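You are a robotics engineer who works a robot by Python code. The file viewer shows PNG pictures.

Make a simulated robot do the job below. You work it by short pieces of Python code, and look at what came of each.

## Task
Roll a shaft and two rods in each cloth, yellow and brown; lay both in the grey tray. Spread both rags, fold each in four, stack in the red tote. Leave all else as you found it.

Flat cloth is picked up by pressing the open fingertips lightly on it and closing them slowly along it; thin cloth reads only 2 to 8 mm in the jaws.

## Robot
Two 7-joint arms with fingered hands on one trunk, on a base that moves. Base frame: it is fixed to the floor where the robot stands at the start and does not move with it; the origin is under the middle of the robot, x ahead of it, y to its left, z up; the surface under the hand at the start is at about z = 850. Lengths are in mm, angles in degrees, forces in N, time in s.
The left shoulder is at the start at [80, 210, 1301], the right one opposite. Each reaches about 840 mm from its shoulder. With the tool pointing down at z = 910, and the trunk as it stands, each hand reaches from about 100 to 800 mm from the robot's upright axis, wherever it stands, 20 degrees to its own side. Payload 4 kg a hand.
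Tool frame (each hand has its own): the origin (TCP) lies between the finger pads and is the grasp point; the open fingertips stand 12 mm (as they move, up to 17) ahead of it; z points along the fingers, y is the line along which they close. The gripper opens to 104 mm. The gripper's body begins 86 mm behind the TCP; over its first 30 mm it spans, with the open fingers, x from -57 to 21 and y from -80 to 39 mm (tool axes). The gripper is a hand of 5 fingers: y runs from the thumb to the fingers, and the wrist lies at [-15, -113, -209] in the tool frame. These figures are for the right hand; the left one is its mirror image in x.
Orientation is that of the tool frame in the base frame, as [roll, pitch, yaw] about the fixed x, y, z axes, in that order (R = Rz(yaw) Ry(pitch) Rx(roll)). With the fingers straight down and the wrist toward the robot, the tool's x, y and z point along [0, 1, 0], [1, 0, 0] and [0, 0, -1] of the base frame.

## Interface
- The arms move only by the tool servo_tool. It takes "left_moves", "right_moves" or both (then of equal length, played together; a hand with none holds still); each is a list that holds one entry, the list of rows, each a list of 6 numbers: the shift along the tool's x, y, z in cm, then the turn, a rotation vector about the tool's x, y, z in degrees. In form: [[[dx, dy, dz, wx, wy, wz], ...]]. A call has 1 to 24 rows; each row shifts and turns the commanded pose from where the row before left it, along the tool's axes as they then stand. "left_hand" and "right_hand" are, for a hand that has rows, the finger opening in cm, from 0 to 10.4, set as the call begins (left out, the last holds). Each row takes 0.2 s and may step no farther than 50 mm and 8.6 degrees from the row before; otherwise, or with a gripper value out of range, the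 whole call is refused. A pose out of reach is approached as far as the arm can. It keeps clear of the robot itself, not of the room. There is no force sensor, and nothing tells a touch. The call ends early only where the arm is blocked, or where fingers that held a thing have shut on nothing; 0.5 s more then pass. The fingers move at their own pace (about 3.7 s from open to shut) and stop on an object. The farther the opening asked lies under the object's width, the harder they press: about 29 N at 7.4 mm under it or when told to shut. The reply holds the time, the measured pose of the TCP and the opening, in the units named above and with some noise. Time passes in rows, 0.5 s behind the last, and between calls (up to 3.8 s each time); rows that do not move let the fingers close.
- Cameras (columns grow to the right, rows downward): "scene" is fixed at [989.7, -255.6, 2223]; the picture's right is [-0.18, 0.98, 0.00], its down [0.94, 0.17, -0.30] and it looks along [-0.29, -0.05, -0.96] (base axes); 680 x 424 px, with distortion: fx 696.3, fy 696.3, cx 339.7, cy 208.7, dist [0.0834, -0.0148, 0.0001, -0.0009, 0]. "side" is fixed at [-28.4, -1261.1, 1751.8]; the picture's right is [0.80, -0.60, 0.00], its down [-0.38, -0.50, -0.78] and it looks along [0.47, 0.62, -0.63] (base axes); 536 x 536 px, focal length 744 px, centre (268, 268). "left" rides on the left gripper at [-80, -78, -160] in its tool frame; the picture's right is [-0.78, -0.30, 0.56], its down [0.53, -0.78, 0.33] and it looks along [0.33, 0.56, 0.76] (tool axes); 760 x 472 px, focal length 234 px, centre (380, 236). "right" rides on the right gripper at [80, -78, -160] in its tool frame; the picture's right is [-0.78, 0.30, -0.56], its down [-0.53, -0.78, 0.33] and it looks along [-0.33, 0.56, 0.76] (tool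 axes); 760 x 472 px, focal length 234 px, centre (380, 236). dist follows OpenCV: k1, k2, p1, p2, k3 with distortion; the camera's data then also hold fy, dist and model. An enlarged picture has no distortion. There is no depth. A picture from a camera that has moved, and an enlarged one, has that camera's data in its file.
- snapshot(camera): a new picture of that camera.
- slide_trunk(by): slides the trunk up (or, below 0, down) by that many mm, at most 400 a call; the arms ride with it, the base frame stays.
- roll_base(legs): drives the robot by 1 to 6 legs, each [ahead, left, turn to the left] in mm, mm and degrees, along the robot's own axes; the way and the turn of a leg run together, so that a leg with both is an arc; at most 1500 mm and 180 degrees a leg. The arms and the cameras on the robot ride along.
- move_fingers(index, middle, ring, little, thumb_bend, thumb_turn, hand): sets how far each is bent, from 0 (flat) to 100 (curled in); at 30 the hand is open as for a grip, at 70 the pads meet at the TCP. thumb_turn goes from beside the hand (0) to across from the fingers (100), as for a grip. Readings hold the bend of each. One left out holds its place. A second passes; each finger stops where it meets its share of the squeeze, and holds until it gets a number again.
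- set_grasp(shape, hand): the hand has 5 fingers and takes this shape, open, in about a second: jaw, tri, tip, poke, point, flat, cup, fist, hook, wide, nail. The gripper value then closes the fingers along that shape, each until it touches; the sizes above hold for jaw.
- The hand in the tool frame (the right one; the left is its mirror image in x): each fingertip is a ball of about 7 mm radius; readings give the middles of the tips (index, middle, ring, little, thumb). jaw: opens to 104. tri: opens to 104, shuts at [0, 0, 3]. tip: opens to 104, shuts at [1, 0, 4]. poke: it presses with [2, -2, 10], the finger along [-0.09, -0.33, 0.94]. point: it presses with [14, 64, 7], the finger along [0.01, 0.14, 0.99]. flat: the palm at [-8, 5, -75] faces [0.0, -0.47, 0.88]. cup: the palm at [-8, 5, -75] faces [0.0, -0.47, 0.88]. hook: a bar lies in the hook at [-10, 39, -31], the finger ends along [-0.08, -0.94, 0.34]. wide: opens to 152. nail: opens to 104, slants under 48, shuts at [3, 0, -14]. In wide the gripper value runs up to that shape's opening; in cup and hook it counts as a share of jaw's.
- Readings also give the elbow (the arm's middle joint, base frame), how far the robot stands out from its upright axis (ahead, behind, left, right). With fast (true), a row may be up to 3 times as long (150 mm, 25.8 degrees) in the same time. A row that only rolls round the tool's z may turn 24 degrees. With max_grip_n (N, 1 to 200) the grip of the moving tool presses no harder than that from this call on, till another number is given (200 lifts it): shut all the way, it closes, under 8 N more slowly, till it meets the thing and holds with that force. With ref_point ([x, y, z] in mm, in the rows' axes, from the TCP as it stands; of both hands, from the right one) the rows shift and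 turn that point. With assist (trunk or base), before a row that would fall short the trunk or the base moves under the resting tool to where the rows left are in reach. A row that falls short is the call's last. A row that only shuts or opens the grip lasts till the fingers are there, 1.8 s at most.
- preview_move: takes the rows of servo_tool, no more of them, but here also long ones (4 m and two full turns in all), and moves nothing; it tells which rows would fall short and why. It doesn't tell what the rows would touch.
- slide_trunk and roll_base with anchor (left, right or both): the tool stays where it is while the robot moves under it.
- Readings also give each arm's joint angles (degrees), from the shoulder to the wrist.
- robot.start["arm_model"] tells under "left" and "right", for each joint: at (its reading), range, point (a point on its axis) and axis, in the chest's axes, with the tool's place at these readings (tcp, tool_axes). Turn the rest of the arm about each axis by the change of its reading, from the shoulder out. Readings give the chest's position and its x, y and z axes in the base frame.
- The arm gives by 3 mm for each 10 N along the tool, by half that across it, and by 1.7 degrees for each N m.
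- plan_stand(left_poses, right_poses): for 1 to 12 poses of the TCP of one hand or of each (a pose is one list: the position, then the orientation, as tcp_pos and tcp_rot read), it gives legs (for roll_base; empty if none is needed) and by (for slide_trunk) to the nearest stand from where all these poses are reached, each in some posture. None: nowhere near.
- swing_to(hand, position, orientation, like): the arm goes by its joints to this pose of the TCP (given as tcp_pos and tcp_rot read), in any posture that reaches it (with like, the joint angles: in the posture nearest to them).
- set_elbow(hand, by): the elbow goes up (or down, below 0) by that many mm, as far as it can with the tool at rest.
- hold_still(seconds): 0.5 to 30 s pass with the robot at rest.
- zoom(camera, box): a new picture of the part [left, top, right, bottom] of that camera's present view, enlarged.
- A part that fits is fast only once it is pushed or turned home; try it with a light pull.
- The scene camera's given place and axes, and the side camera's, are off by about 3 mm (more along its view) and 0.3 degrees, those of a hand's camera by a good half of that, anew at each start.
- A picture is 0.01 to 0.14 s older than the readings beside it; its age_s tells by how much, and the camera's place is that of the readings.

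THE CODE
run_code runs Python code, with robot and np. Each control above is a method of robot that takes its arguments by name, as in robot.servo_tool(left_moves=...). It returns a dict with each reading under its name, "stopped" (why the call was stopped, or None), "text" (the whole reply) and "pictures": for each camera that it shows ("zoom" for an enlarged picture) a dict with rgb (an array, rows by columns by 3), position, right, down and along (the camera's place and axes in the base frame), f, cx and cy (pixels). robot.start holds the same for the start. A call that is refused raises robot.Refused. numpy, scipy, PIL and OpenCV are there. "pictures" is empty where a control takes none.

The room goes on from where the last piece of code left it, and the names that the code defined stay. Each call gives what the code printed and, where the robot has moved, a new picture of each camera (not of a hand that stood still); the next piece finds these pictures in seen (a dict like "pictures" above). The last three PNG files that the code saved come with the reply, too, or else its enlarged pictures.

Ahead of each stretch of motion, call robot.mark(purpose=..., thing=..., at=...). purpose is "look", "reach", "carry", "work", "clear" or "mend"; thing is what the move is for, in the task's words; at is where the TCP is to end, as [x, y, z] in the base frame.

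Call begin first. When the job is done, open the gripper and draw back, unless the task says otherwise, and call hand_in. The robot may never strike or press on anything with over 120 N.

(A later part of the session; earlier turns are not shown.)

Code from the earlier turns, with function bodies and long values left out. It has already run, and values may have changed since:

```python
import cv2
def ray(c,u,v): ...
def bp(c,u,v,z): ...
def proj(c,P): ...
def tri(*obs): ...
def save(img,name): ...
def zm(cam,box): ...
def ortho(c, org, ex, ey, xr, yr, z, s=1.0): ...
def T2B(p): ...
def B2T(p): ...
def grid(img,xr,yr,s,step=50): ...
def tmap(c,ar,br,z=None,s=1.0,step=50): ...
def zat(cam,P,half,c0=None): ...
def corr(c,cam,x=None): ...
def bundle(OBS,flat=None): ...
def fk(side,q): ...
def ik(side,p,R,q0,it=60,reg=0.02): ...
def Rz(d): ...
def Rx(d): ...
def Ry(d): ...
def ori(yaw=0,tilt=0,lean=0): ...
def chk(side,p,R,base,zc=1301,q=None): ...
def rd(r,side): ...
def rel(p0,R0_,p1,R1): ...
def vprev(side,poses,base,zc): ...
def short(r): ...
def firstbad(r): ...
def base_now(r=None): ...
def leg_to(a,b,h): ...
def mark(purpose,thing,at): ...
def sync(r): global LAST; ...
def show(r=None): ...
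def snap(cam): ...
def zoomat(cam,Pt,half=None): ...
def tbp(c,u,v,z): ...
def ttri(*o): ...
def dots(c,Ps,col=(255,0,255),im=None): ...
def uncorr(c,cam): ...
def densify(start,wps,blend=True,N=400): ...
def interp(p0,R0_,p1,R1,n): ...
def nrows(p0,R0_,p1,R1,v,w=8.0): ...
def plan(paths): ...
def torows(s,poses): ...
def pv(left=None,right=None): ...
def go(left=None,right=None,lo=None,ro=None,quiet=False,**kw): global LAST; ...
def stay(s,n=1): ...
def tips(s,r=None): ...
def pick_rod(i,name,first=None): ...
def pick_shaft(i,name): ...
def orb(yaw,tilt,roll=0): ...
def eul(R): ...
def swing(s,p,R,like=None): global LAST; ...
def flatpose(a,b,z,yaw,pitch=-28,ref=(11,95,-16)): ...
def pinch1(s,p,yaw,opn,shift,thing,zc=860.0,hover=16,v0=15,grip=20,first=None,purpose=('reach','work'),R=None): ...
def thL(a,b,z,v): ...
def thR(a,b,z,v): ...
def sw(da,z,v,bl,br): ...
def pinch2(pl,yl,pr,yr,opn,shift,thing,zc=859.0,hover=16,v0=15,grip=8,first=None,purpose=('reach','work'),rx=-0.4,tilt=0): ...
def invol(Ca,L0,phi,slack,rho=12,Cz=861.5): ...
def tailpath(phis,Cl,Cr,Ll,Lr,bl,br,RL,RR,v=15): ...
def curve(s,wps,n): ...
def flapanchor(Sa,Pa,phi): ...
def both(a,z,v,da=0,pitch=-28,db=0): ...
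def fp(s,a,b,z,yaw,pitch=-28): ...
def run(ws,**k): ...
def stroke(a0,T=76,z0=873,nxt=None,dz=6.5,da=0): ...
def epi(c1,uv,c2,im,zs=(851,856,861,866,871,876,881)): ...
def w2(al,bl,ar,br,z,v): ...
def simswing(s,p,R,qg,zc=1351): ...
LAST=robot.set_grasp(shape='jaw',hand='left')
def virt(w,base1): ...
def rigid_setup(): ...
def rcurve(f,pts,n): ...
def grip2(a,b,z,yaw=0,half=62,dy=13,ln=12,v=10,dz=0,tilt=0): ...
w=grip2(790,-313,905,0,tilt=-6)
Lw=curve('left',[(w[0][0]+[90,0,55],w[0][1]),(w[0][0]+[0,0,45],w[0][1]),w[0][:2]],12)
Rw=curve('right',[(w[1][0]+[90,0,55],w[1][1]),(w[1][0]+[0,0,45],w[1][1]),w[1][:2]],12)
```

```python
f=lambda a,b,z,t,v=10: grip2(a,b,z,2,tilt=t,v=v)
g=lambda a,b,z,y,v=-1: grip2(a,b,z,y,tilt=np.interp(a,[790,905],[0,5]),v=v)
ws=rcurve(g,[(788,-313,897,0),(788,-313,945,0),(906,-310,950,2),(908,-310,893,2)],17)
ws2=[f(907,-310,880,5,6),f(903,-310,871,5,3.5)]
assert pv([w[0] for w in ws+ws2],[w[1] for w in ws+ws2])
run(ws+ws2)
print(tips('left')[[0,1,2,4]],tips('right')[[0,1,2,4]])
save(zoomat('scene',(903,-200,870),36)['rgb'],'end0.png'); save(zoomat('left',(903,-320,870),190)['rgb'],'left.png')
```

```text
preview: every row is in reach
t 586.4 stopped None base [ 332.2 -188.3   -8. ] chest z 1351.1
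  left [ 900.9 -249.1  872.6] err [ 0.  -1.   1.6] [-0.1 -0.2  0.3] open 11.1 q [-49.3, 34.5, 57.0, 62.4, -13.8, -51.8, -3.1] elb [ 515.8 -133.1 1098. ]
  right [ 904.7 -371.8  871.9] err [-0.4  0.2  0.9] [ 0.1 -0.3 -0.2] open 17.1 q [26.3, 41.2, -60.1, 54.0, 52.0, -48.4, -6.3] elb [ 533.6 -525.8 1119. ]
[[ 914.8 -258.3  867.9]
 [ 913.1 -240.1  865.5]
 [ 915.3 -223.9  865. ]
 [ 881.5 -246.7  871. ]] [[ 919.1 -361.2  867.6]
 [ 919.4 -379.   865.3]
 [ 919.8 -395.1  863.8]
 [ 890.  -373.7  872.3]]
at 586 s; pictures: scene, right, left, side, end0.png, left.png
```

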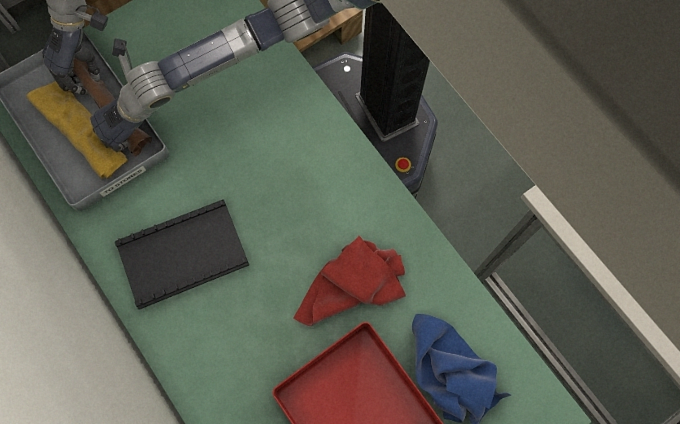

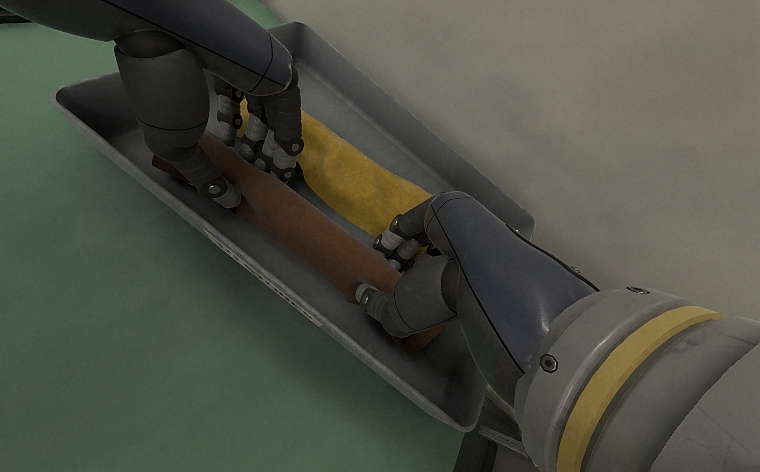

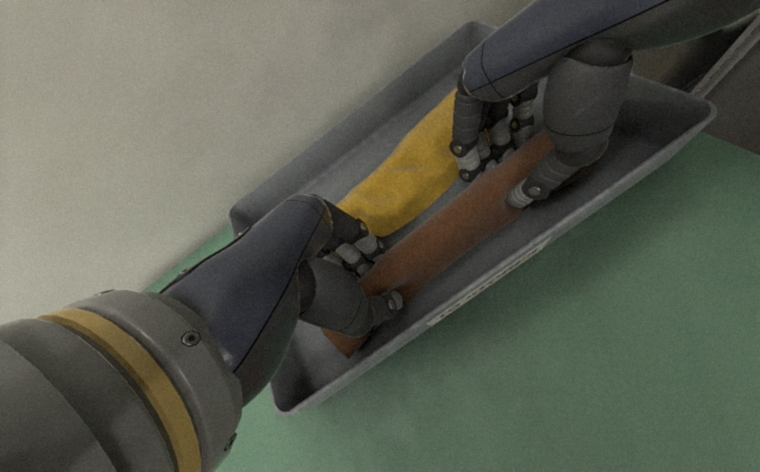

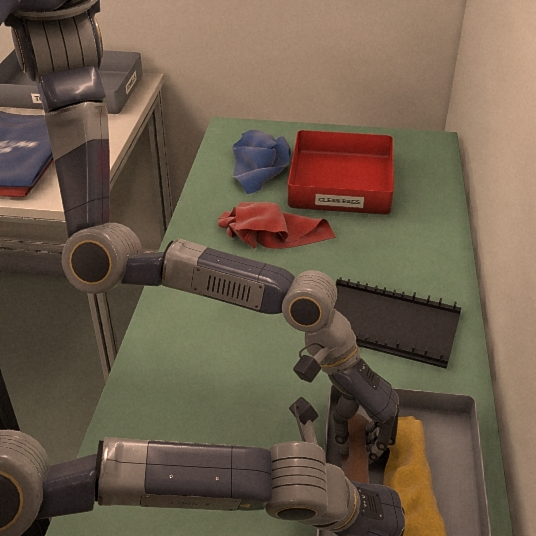

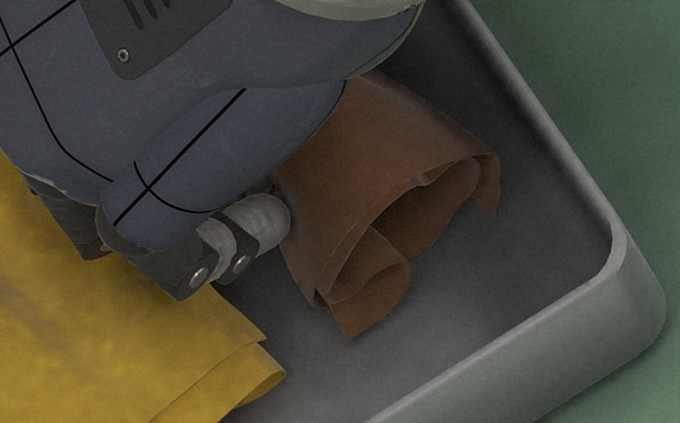

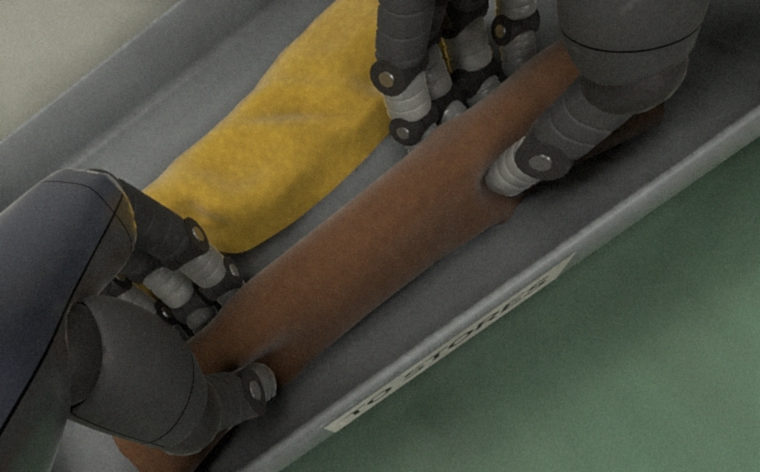

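```python
mark('clear','brown roll',f(890,-310,960,0)[1][0])
run([f(905,-310,870,5,-6)],lo=37,ro=37,quiet=True); print(LAST['left_opening'],LAST['right_opening'])
r=run([f(905,-310,895,5,8),f(900,-310,935,3,16),f(850,-310,965,0,22)])
if r['stopped']: sync(r)
save(zoomat('scene',(940,-195,865),50)['rgb'],'end.png'); save(zoomat('right',(940,-330,865),260)['rgb'],'right.png'); save(zoomat('left',(940,-330,865),220)['rgb'],'left.png')
```

```text
38.1 37.8
t 591.2 stopped None base [ 332.2 -188.3   -8. ] chest z 1350.9
  left [ 847.  -248.3  965.9] err [-0.9 -0.3  0.9] [0.  0.1 0.2] open 35.4 q [-66.4, 27.7, 59.7, 89.9, -14.4, -66.1, 3.9] elb [ 461.5 -118.9 1081. ]
  right [ 850.9 -371.7  965.4] err [-1.2  0.3  0.4] [-0.   0.1 -0.2] open 37.5 q [43.7, 35.5, -66.2, 85.1, 42.5, -62.1, 3.6] elb [ 476.1 -546.9 1102. ]
at 591 s; pictures: scene, right, left, side, end.png, right.png, left.png
```

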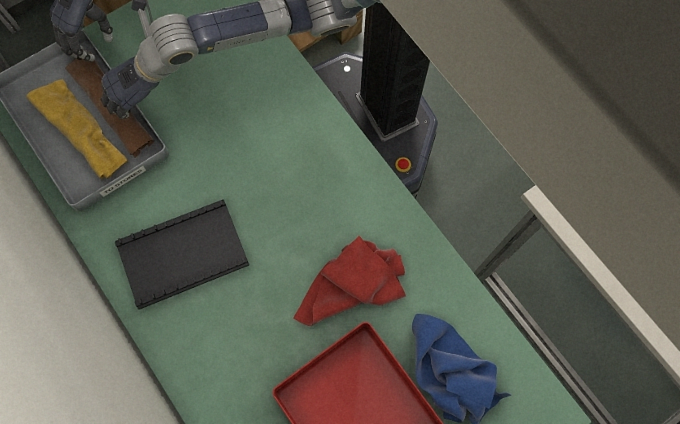

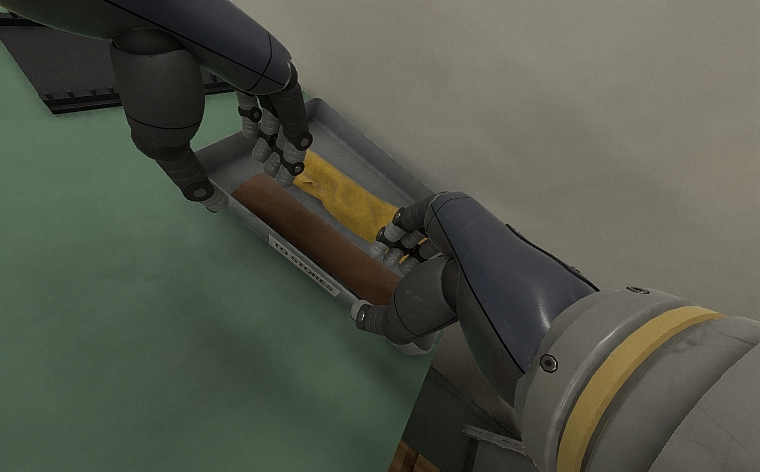

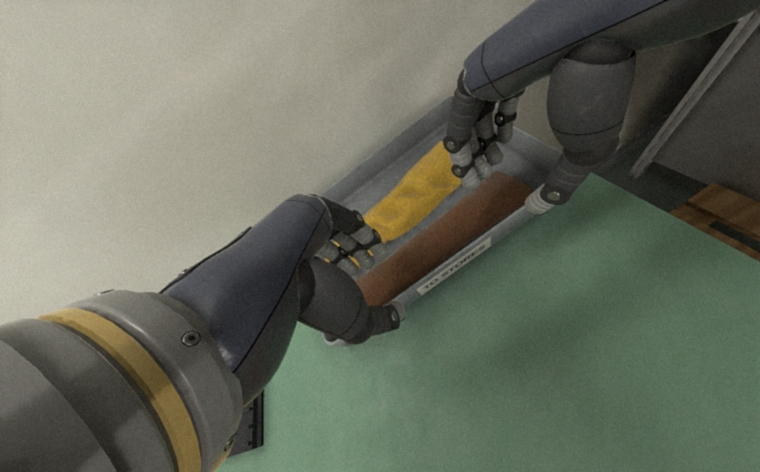

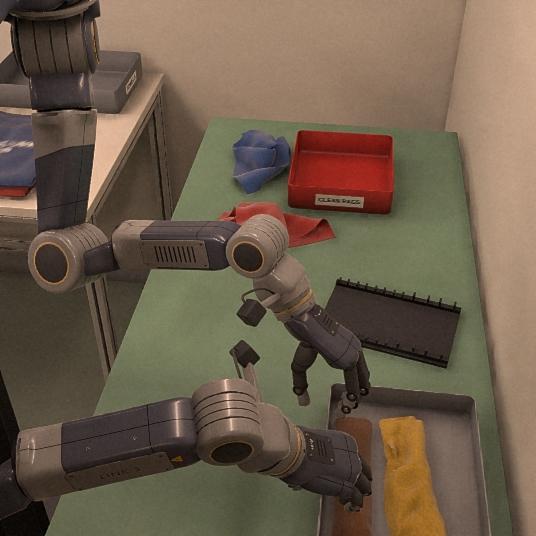

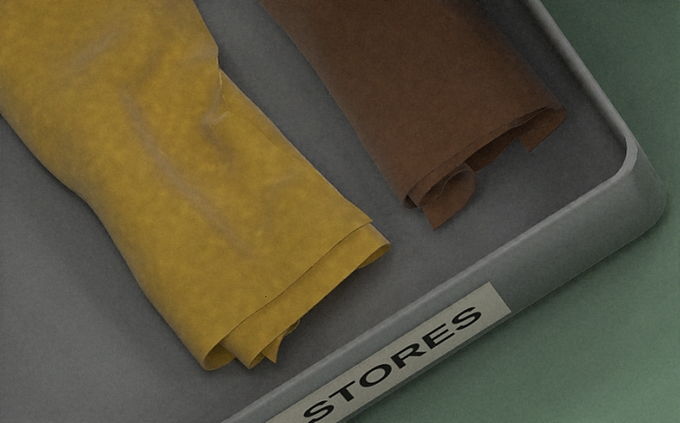

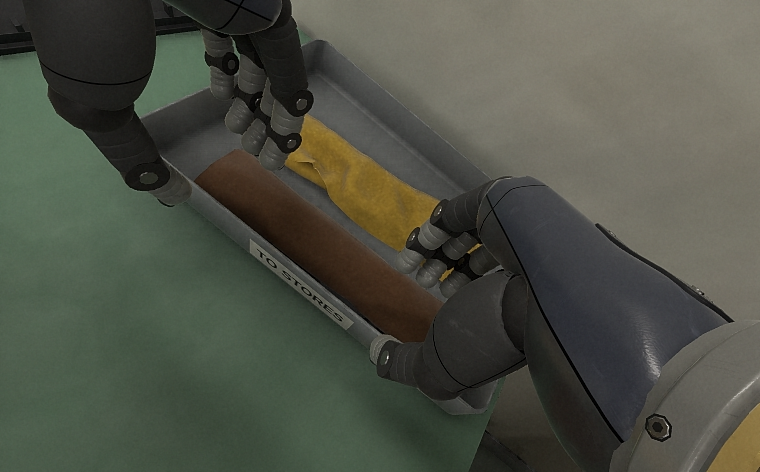

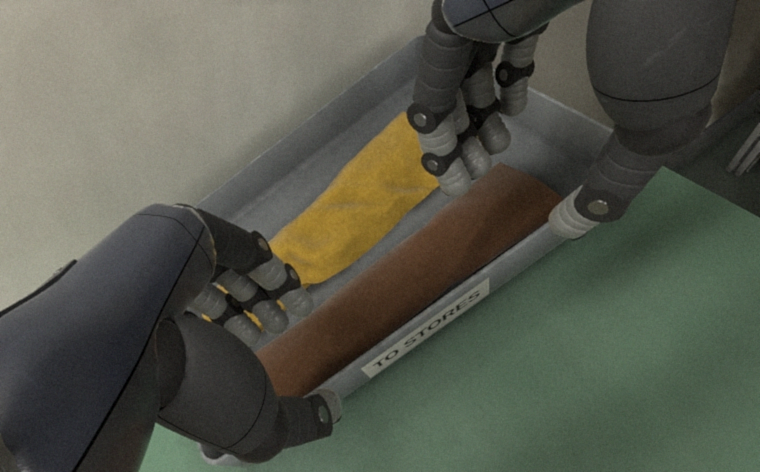

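```python
save(zoomat('scene',(990,-390,865),36)['rgb'],'a.png')
save(zoomat('side',(990,-340,865),45)['rgb'],'b.png')
save(tmap(zoomat('scene',(700,400,865),170),(540,880),(200,700),865,2.2,20),'c.png')
```

```text
at 591 s; pictures: a.png, b.png, c.png
```

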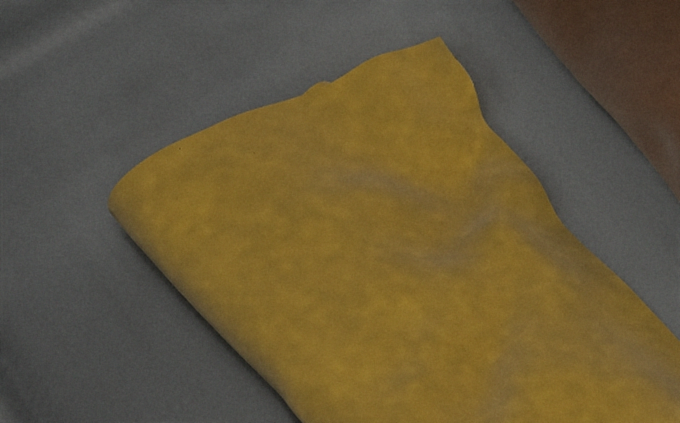

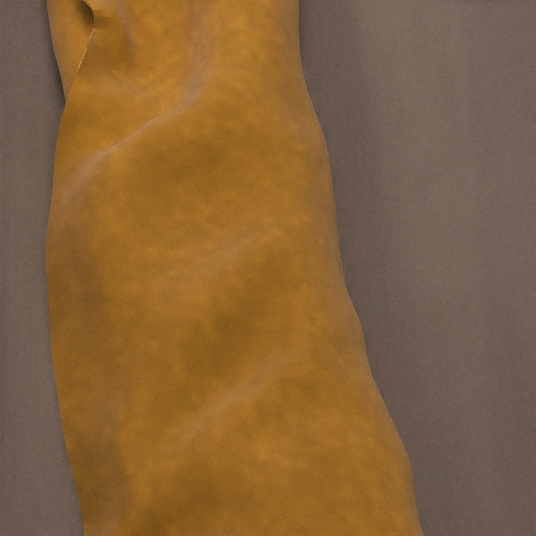

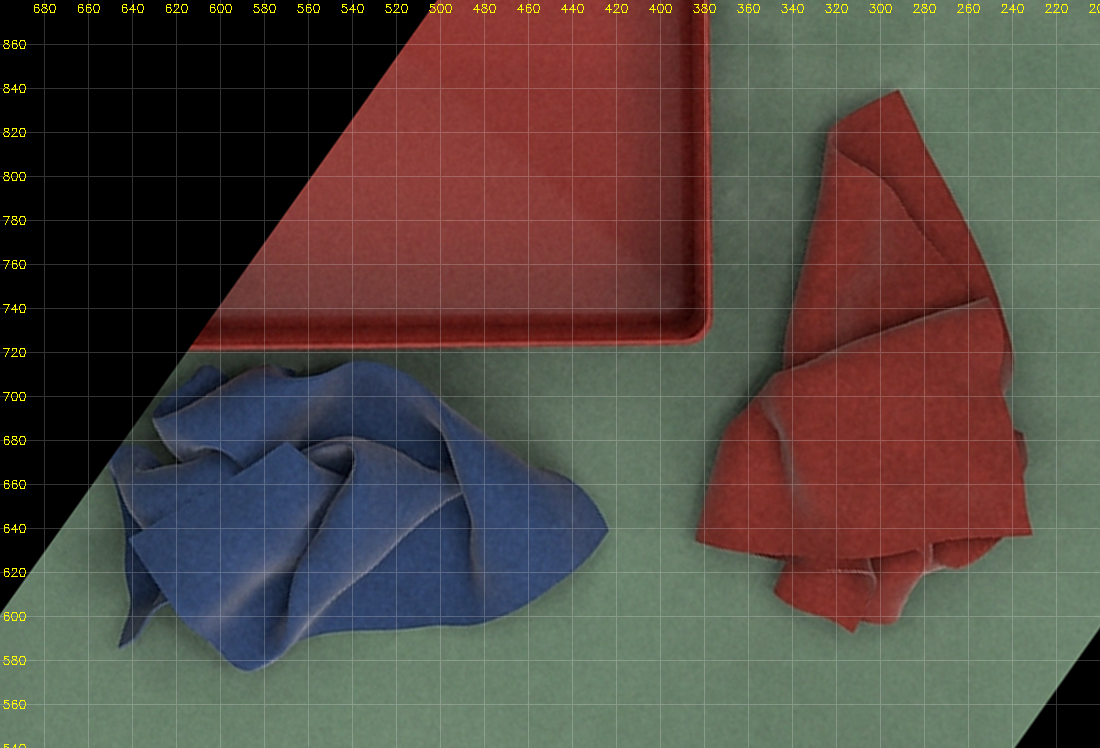

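```python
def up(im,k=1.6): return cv2.resize(im,None,fx=k,fy=k,interpolation=cv2.INTER_CUBIC)
zs=zoomat('scene',(700,305,870),80); zd=zoomat('side',(700,305,870),68)
save(up(zs['rgb']),'a.png'); save(up(zd['rgb'],1.8),'b.png')
save(up(zoomat('side',(640,545,875),55)['rgb'],1.8),'c.png')
```

```text
at 591 s; pictures: a.png, b.png, c.png
```

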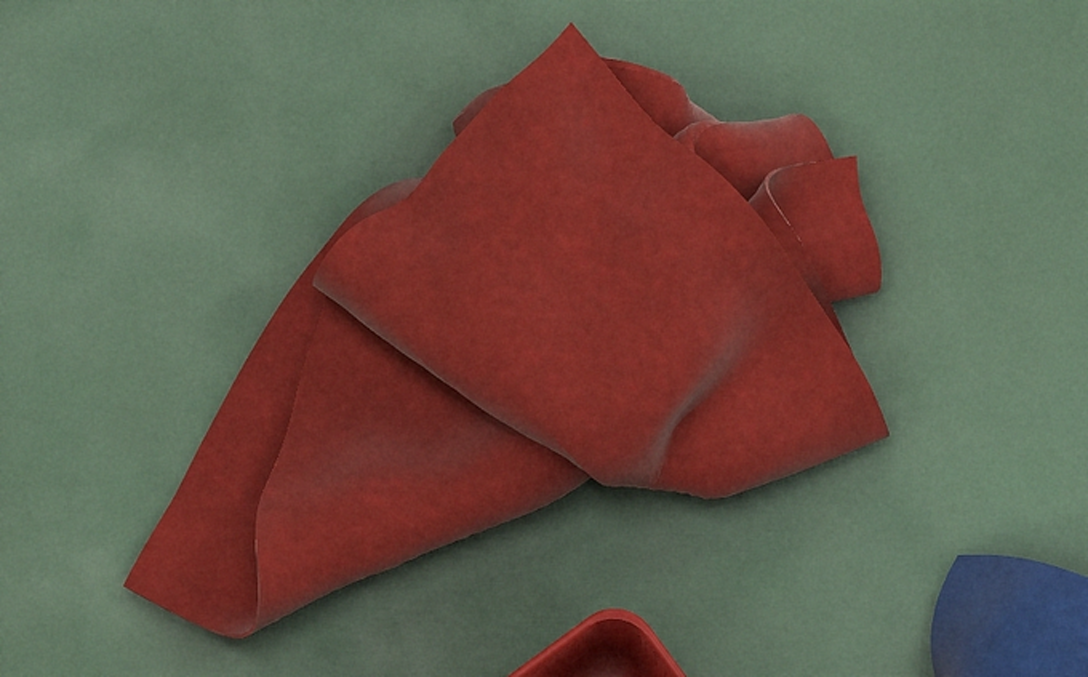

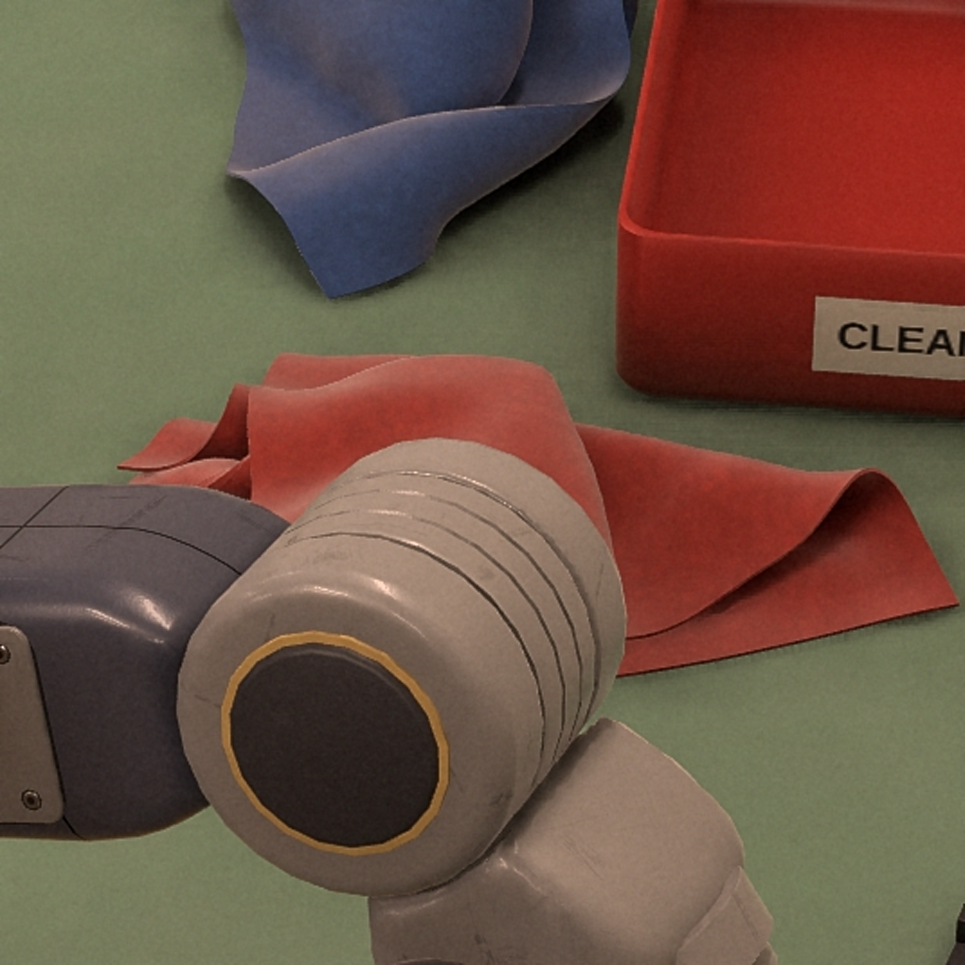

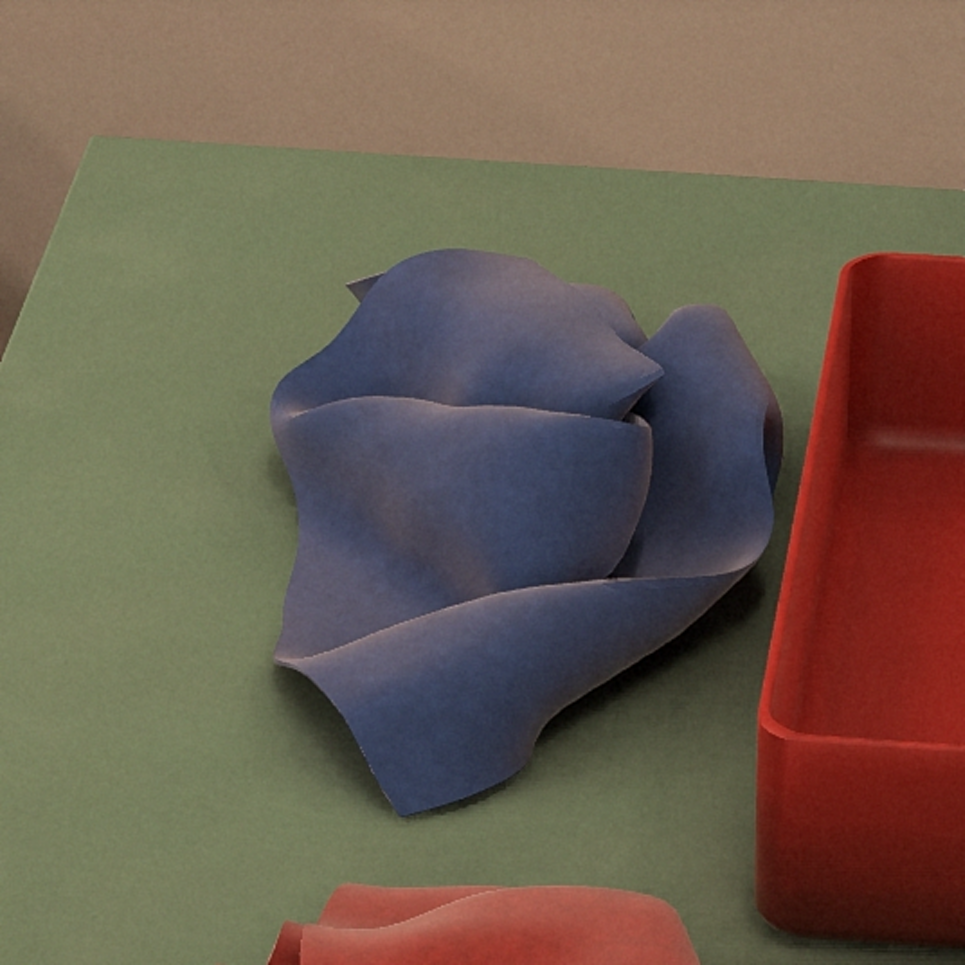

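```python
cs=snap('scene'); cd=snap('side')
print('white table corner',ttri((cs,533,187),(cd,88,213)))
print('R1',ttri((zs,125/1.6,585/1.6),(zd,957/1.8,604/1.8)))
print('R3',ttri((zs,857/1.6,157/1.6),(zd,119/1.8,467/1.8)))
print('R2 ray',[tbp(zs,571/1.6,23/1.6,z) for z in (855,875,895)])
zt=zoomat('side',(840,520,890),62); save(up(zt['rgb'],1.8),'a.png')
save(up(zoomat('scene',(780,450,890),90)['rgb']),'b.png')
zb=zoomat('scene',(645,540,875),70); save(up(zb['rgb']),'c.png')
```

```text
white table corner (array([281.2, 352.5, 822.8]), array([13.9, 13.9]))
R1 (array([838.5, 290.3, 850.9]), array([0.1, 0.1]))
R3 (array([591.5, 312.7, 860. ]), array([0.3, 0.3]))
R2 ray [array([635.2, 229.5, 855. ]), array([638.8, 233.5, 875. ]), array([642.5, 237.6, 895. ])]
at 591 s; pictures: a.png, b.png, c.png
```

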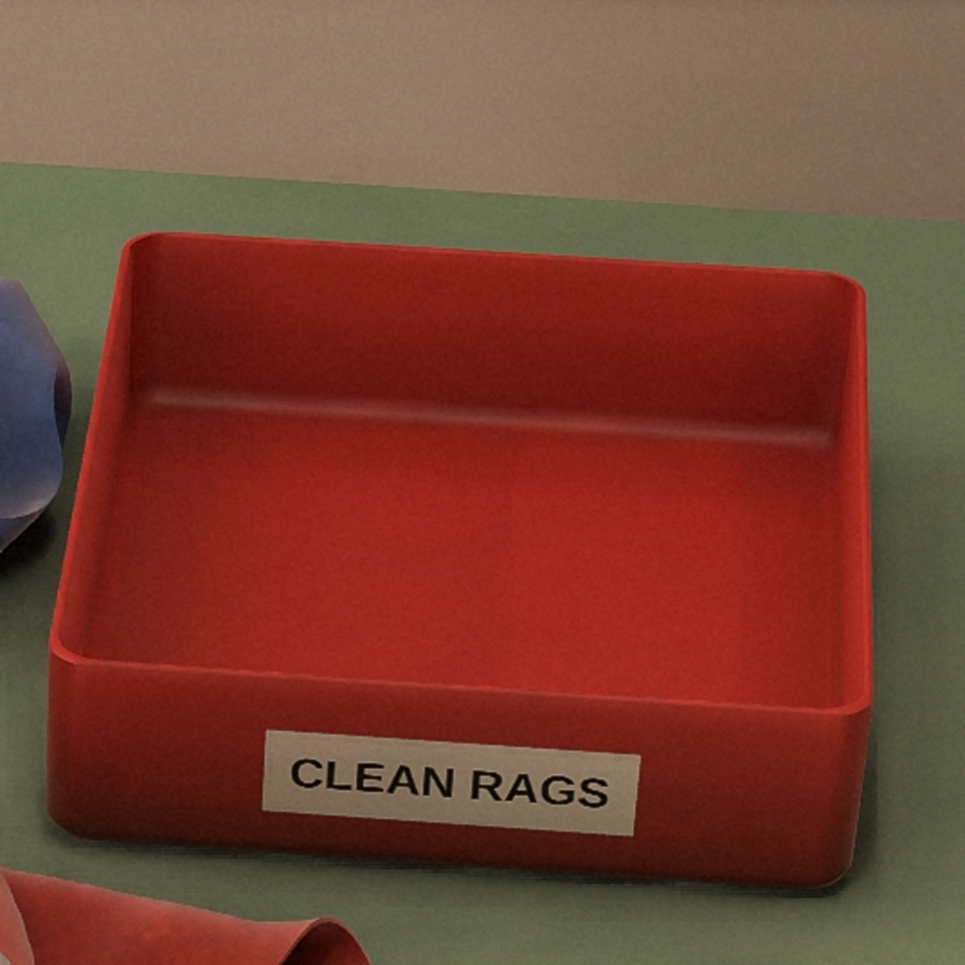

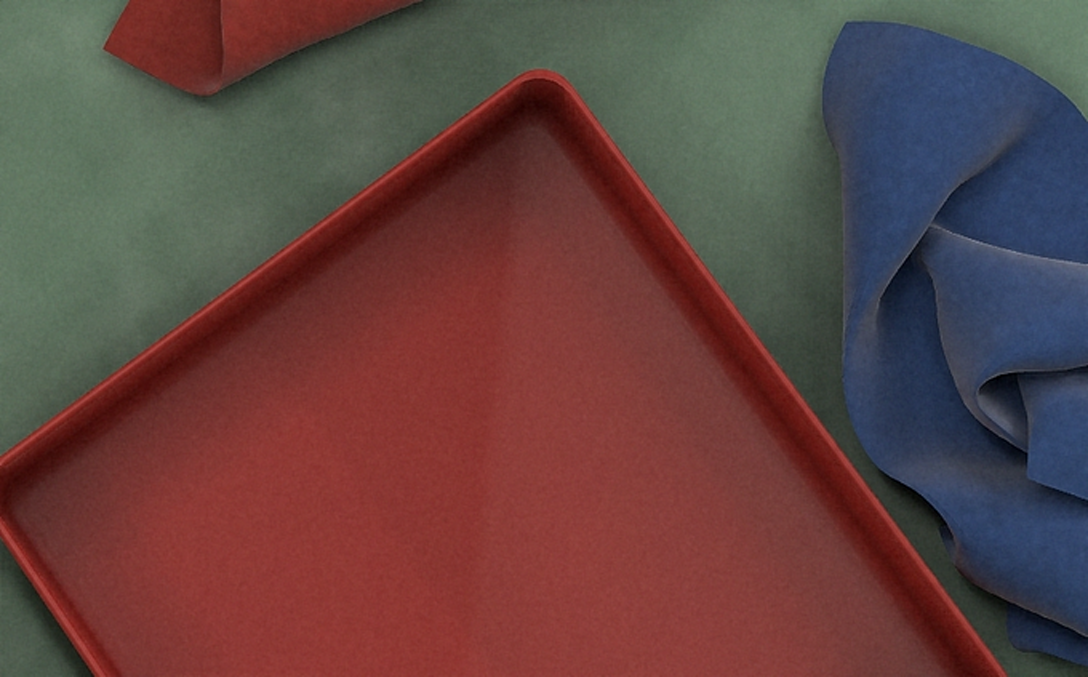

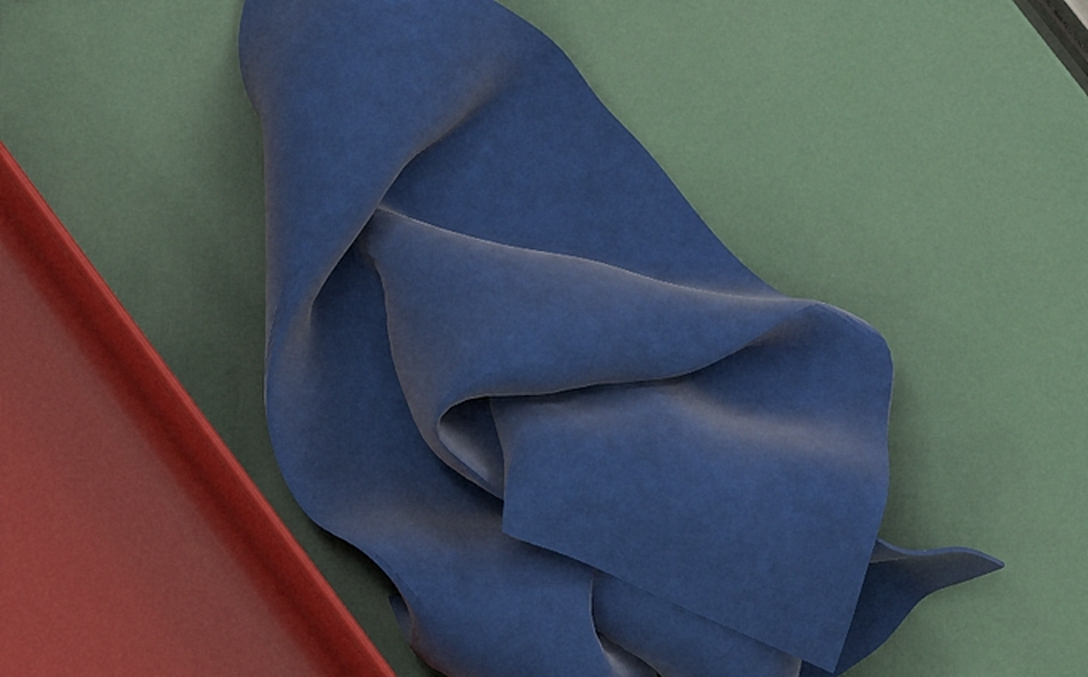

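```python
def seqchk(side,poses,base,zc,q):
    o=[]
    for p,R in poses:
        q,e,P=chk(side,p,R,base,zc,np.array(q,float)); o.append('%s e%d'%(q.round().astype(int).tolist(),round(e)))
    print('   ',side,' | '.join(o)); return q
for base,zc in [((335,45,10),1351),((335,45,10),1410),((335,45,0),1410),((345,45,20),1410)]:
    print(base,zc)
    seqchk('left',[((822,293,860),orb(-70,0)),((822,293,860),orb(-100,0)),((780,320,1000),orb(-60,-15)),((720,260,1150),orb(-25,-25))],base,zc,[-20,30,40,70,20,-90,-80])
    seqchk('right',[((660,245,875),orb(10,0)),((655,240,880),ori(70,-25)),((660,150,1000),orb(50,-15)),((720,10,1150),orb(70,-25))],base,zc,[-20,10,-20,90,-20,-60,40])
for base,zc in [((290,-170,0),1351),((290,-170,0),1410),((250,-170,0),1410)]:
    print(base,zc)
    seqchk('left',[((780,-45,1130),orb(-25,-25)),((650,-45,1000),orb(-25,-12)),((525,-45,862),orb(-20,0))],base,zc,[-20,30,20,100,20,-90,-20])
    seqchk('right',[((780,-295,1130),orb(70,-25)),((650,-295,1000),orb(80,-12)),((525,-295,862),orb(85,0))],base,zc,[0,30,0,100,30,-90,-60])
```

```text
(335, 45, 10) 1351
    left [-7, 35, 31, 50, 20, -87, -100] e0 | [2, 47, 14, 27, 21, -93, -122] e0 | [4, 19, 17, 93, 39, -97, -85] e0 | [-6, 6, 15, 136, 29, -88, -34] e0
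    right [-44, 19, -28, 73, -26, -79, 74] e0 | [-37, -5, -5, 85, 40, -25, -47] e0 | [-32, -6, -20, 117, -20, -68, 8] e0 | [-3, 12, -2, 140, 25, -105, -45] e0
(335, 45, 10) 1410
    left [-4, 37, 33, 35, 18, -77, -107] e0 | [7, 57, 22, 3, 11, -75, -130] e55 | [-9, 17, 33, 86, 36, -91, -95] e0 | [-24, -9, 29, 132, 32, -69, -38] e0
    right [-44, 20, -30, 62, -27, -70, 81] e0 | [-51, -2, 8, 71, 63, -17, -70] e0 | [-35, -10, -16, 109, -23, -55, 11] e0 | [-25, -4, 19, 136, 24, -86, -52] e0
(335, 45, 0) 1410
    left [4, 30, 36, 47, 19, -82, -109] e0 | [13, 42, 19, 24, 17, -88, -129] e0 | [7, 11, 29, 92, 40, -93, -95] e0 | [-1, -17, 23, 137, 40, -69, -43] e0
    right [-51, 26, -34, 54, -23, -67, 80] e0 | [14, 15, -85, 65, 63, -7, -48] e0 | [35, -25, -72, 104, -19, -48, -22] e0 | [35, 6, -54, 129, 25, -85, -48] e0
(345, 45, 20) 1410
    left [-10, 44, 30, 22, 17, -71, -108] e0 | [-2, 65, 22, 3, 11, -69, -130] e161 | [-19, 21, 32, 81, 34, -89, -94] e0 | [-37, -2, 31, 127, 29, -70, -38] e0
    right [-39, 13, -27, 69, -31, -73, 83] e0 | [-89, -14, 37, 77, 15, -5, -6] e0 | [-43, -18, -7, 114, -29, -57, 22] e0 | [-46, -25, 46, 144, 31, -75, -41] e0
(290, -170, 0) 1351
    left [-22, 12, 17, 124, 9, -76, -23] e0 | [-26, -24, 12, 129, 8, -58, -11] e0 | [-20, -45, -3, 115, -5, -34, 5] e0
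    right [17, 27, -14, 111, 42, -95, -60] e0 | [23, -1, -16, 117, 39, -100, -79] e0 | [13, -23, -1, 107, 36, -89, -99] e0
(290, -170, 0) 1410
    left [-24, 2, 18, 119, 11, -61, -23] e0 | [-26, -27, 10, 119, 8, -44, -11] e0 | [-18, -41, -3, 102, -4, -25, 3] e0
    right [9, 17, -4, 108, 39, -89, -70] e0 | [9, -6, -2, 110, 38, -90, -87] e0 | [3, -22, 4, 95, 40, -78, -102] e0
(250, -170, 0) 1410
    left [-22, 10, 18, 111, 11, -61, -27] e0 | [-26, -18, 14, 114, 11, -49, -15] e0 | [-21, -34, 1, 100, 0, -30, 1] e0
    right [9, 24, -5, 100, 39, -86, -71] e0 | [13, 2, -7, 102, 38, -89, -85] e0 | [10, -14, -1, 90, 37, -81, -102] e0
at 591 s; pictures: none, as the robot has not moved
```

```python
mark('reach','red rag',(822,293,930))
r=robot.roll_base(legs=[leg_to(332,42,5)]); sync(r); show(r); b=base_now()
LAST=robot.set_grasp(shape='tri',hand='left'); LAST=robot.set_grasp(shape='tri',hand='right')
RL=orb(-100,0); RR=ori(60,-10)
Lw=curve('left',[((835,280,985),orb(-55,0)),((822,295,950),RL)],13); Rw=curve('right',[((740,90,985),ori(35,-3)),((635,150,950),RR)],13)
assert pv(Lw,Rw)
go(left=Lw,right=Rw,lo=40,ro=50)
save(zoomat('left',(810,285,855),110)['rgb'],'left.png'); save(zoomat('right',(650,250,875),130)['rgb'],'right.png')
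save(zoomat('side',(660,250,870),35)['rgb'],'side.png')
```

```text
t 593.4 stopped None base [332.1  41.2   4.9] chest z 1350.9
  left [847.8 101.1 965.8] err [0. 0. 0.] [0. 0. 0.] open 35.4 q [-66.6, 27.4, 59.7, 90.1, -14.2, -65.8, 4.0] elb [ 441.8  140.9 1080. ]
  right [878.9 -18.2 965.2] err [0. 0. 0.] [0. 0. 0.] open 37.5 q [43.8, 35.3, -66.2, 85.3, 42.5, -62.0, 3.3] elb [ 552. -275. 1102.]
preview: every row is in reach
t 599.9 stopped None base [332.2  41.1   4.9] chest z 1350.8
  left [821.9 294.7 949.9] err [-0.1 -0.3 -0.1] [ 0.2 -0.  -0.2] open 40.8 q [-2.9, 44.1, 31.4, 54.2, 10.1, -114.3, -119.6] elb [ 592.  259. 1124.]
  right [634.9 149.3 950.2] err [-0.1 -0.7  0.2] [ 0.3  0.1 -0. ] open 48.9 q [61.0, 23.2, -124.0, 111.2, 7.2, -51.3, 16.4] elb [ 490.5 -272.  1080. ]
at 600 s; pictures: scene, right, left, side, left.png, right.png, side.png
```

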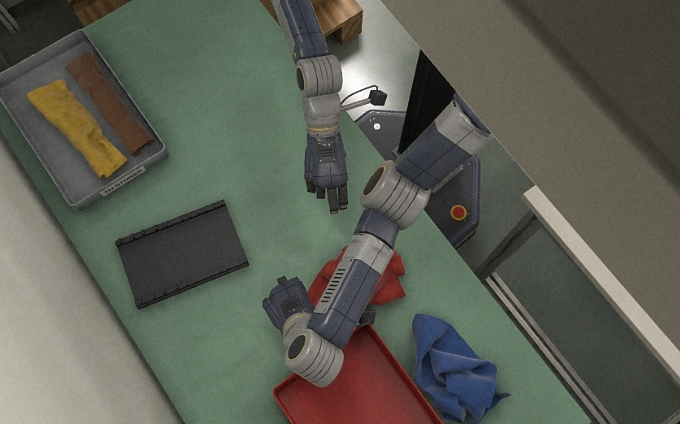

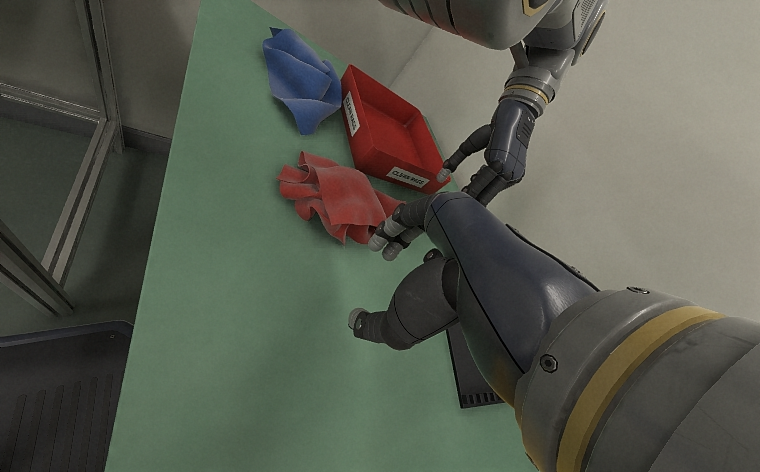

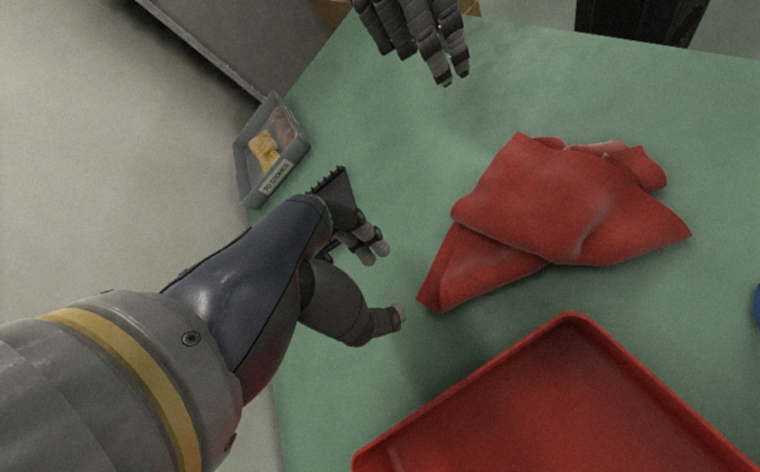

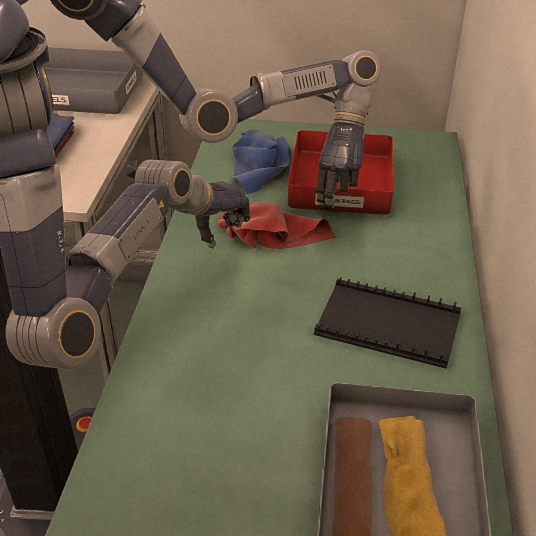

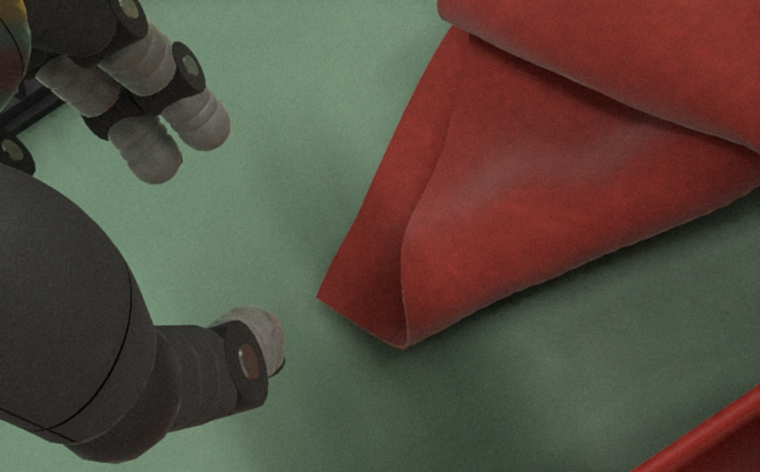

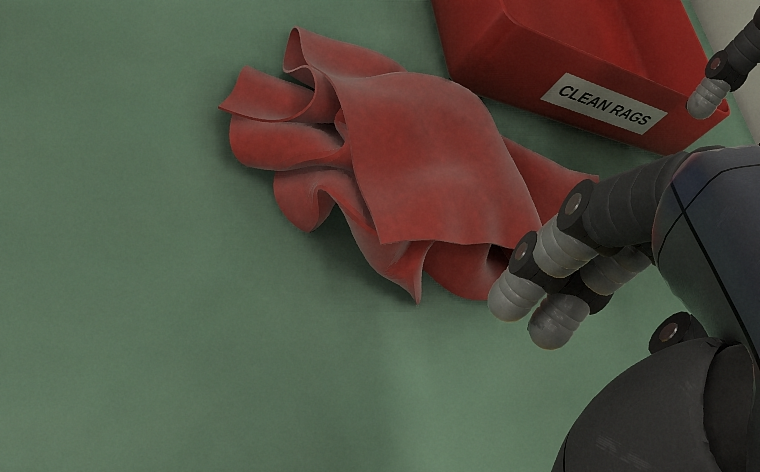

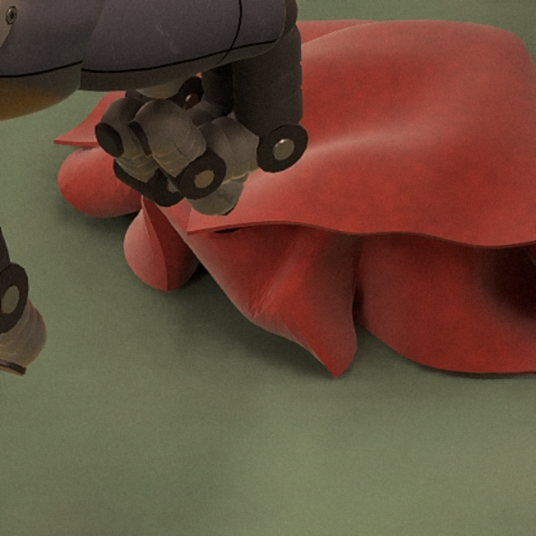

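```python
show()
```

```text
t 599.9 stopped None base [332.2  41.1   4.9] chest z 1350.8
  left [821.9 294.7 949.9] err [-0.1 -0.3 -0.1] [ 0.2 -0.  -0.2] open 40.8 q [-2.9, 44.1, 31.4, 54.2, 10.1, -114.3, -119.6] elb [ 592.  259. 1124.]
  right [634.9 149.3 950.2] err [-0.1 -0.7  0.2] [ 0.3  0.1 -0. ] open 48.9 q [61.0, 23.2, -124.0, 111.2, 7.2, -51.3, 16.4] elb [ 490.5 -272.  1080. ]
at 600 s; pictures: none, as the robot has not moved
```

```python
sc=snap('scene'); sd=snap('side'); cl=snap('left'); cr=snap('right')
save(up(sc['rgb'],2),'sc.png'); save(up(cl['rgb'],2),'cl.png'); save(up(cr['rgb'],2),'cr.png')
```

```text
at 600 s; pictures: sc.png, cl.png, cr.png
```

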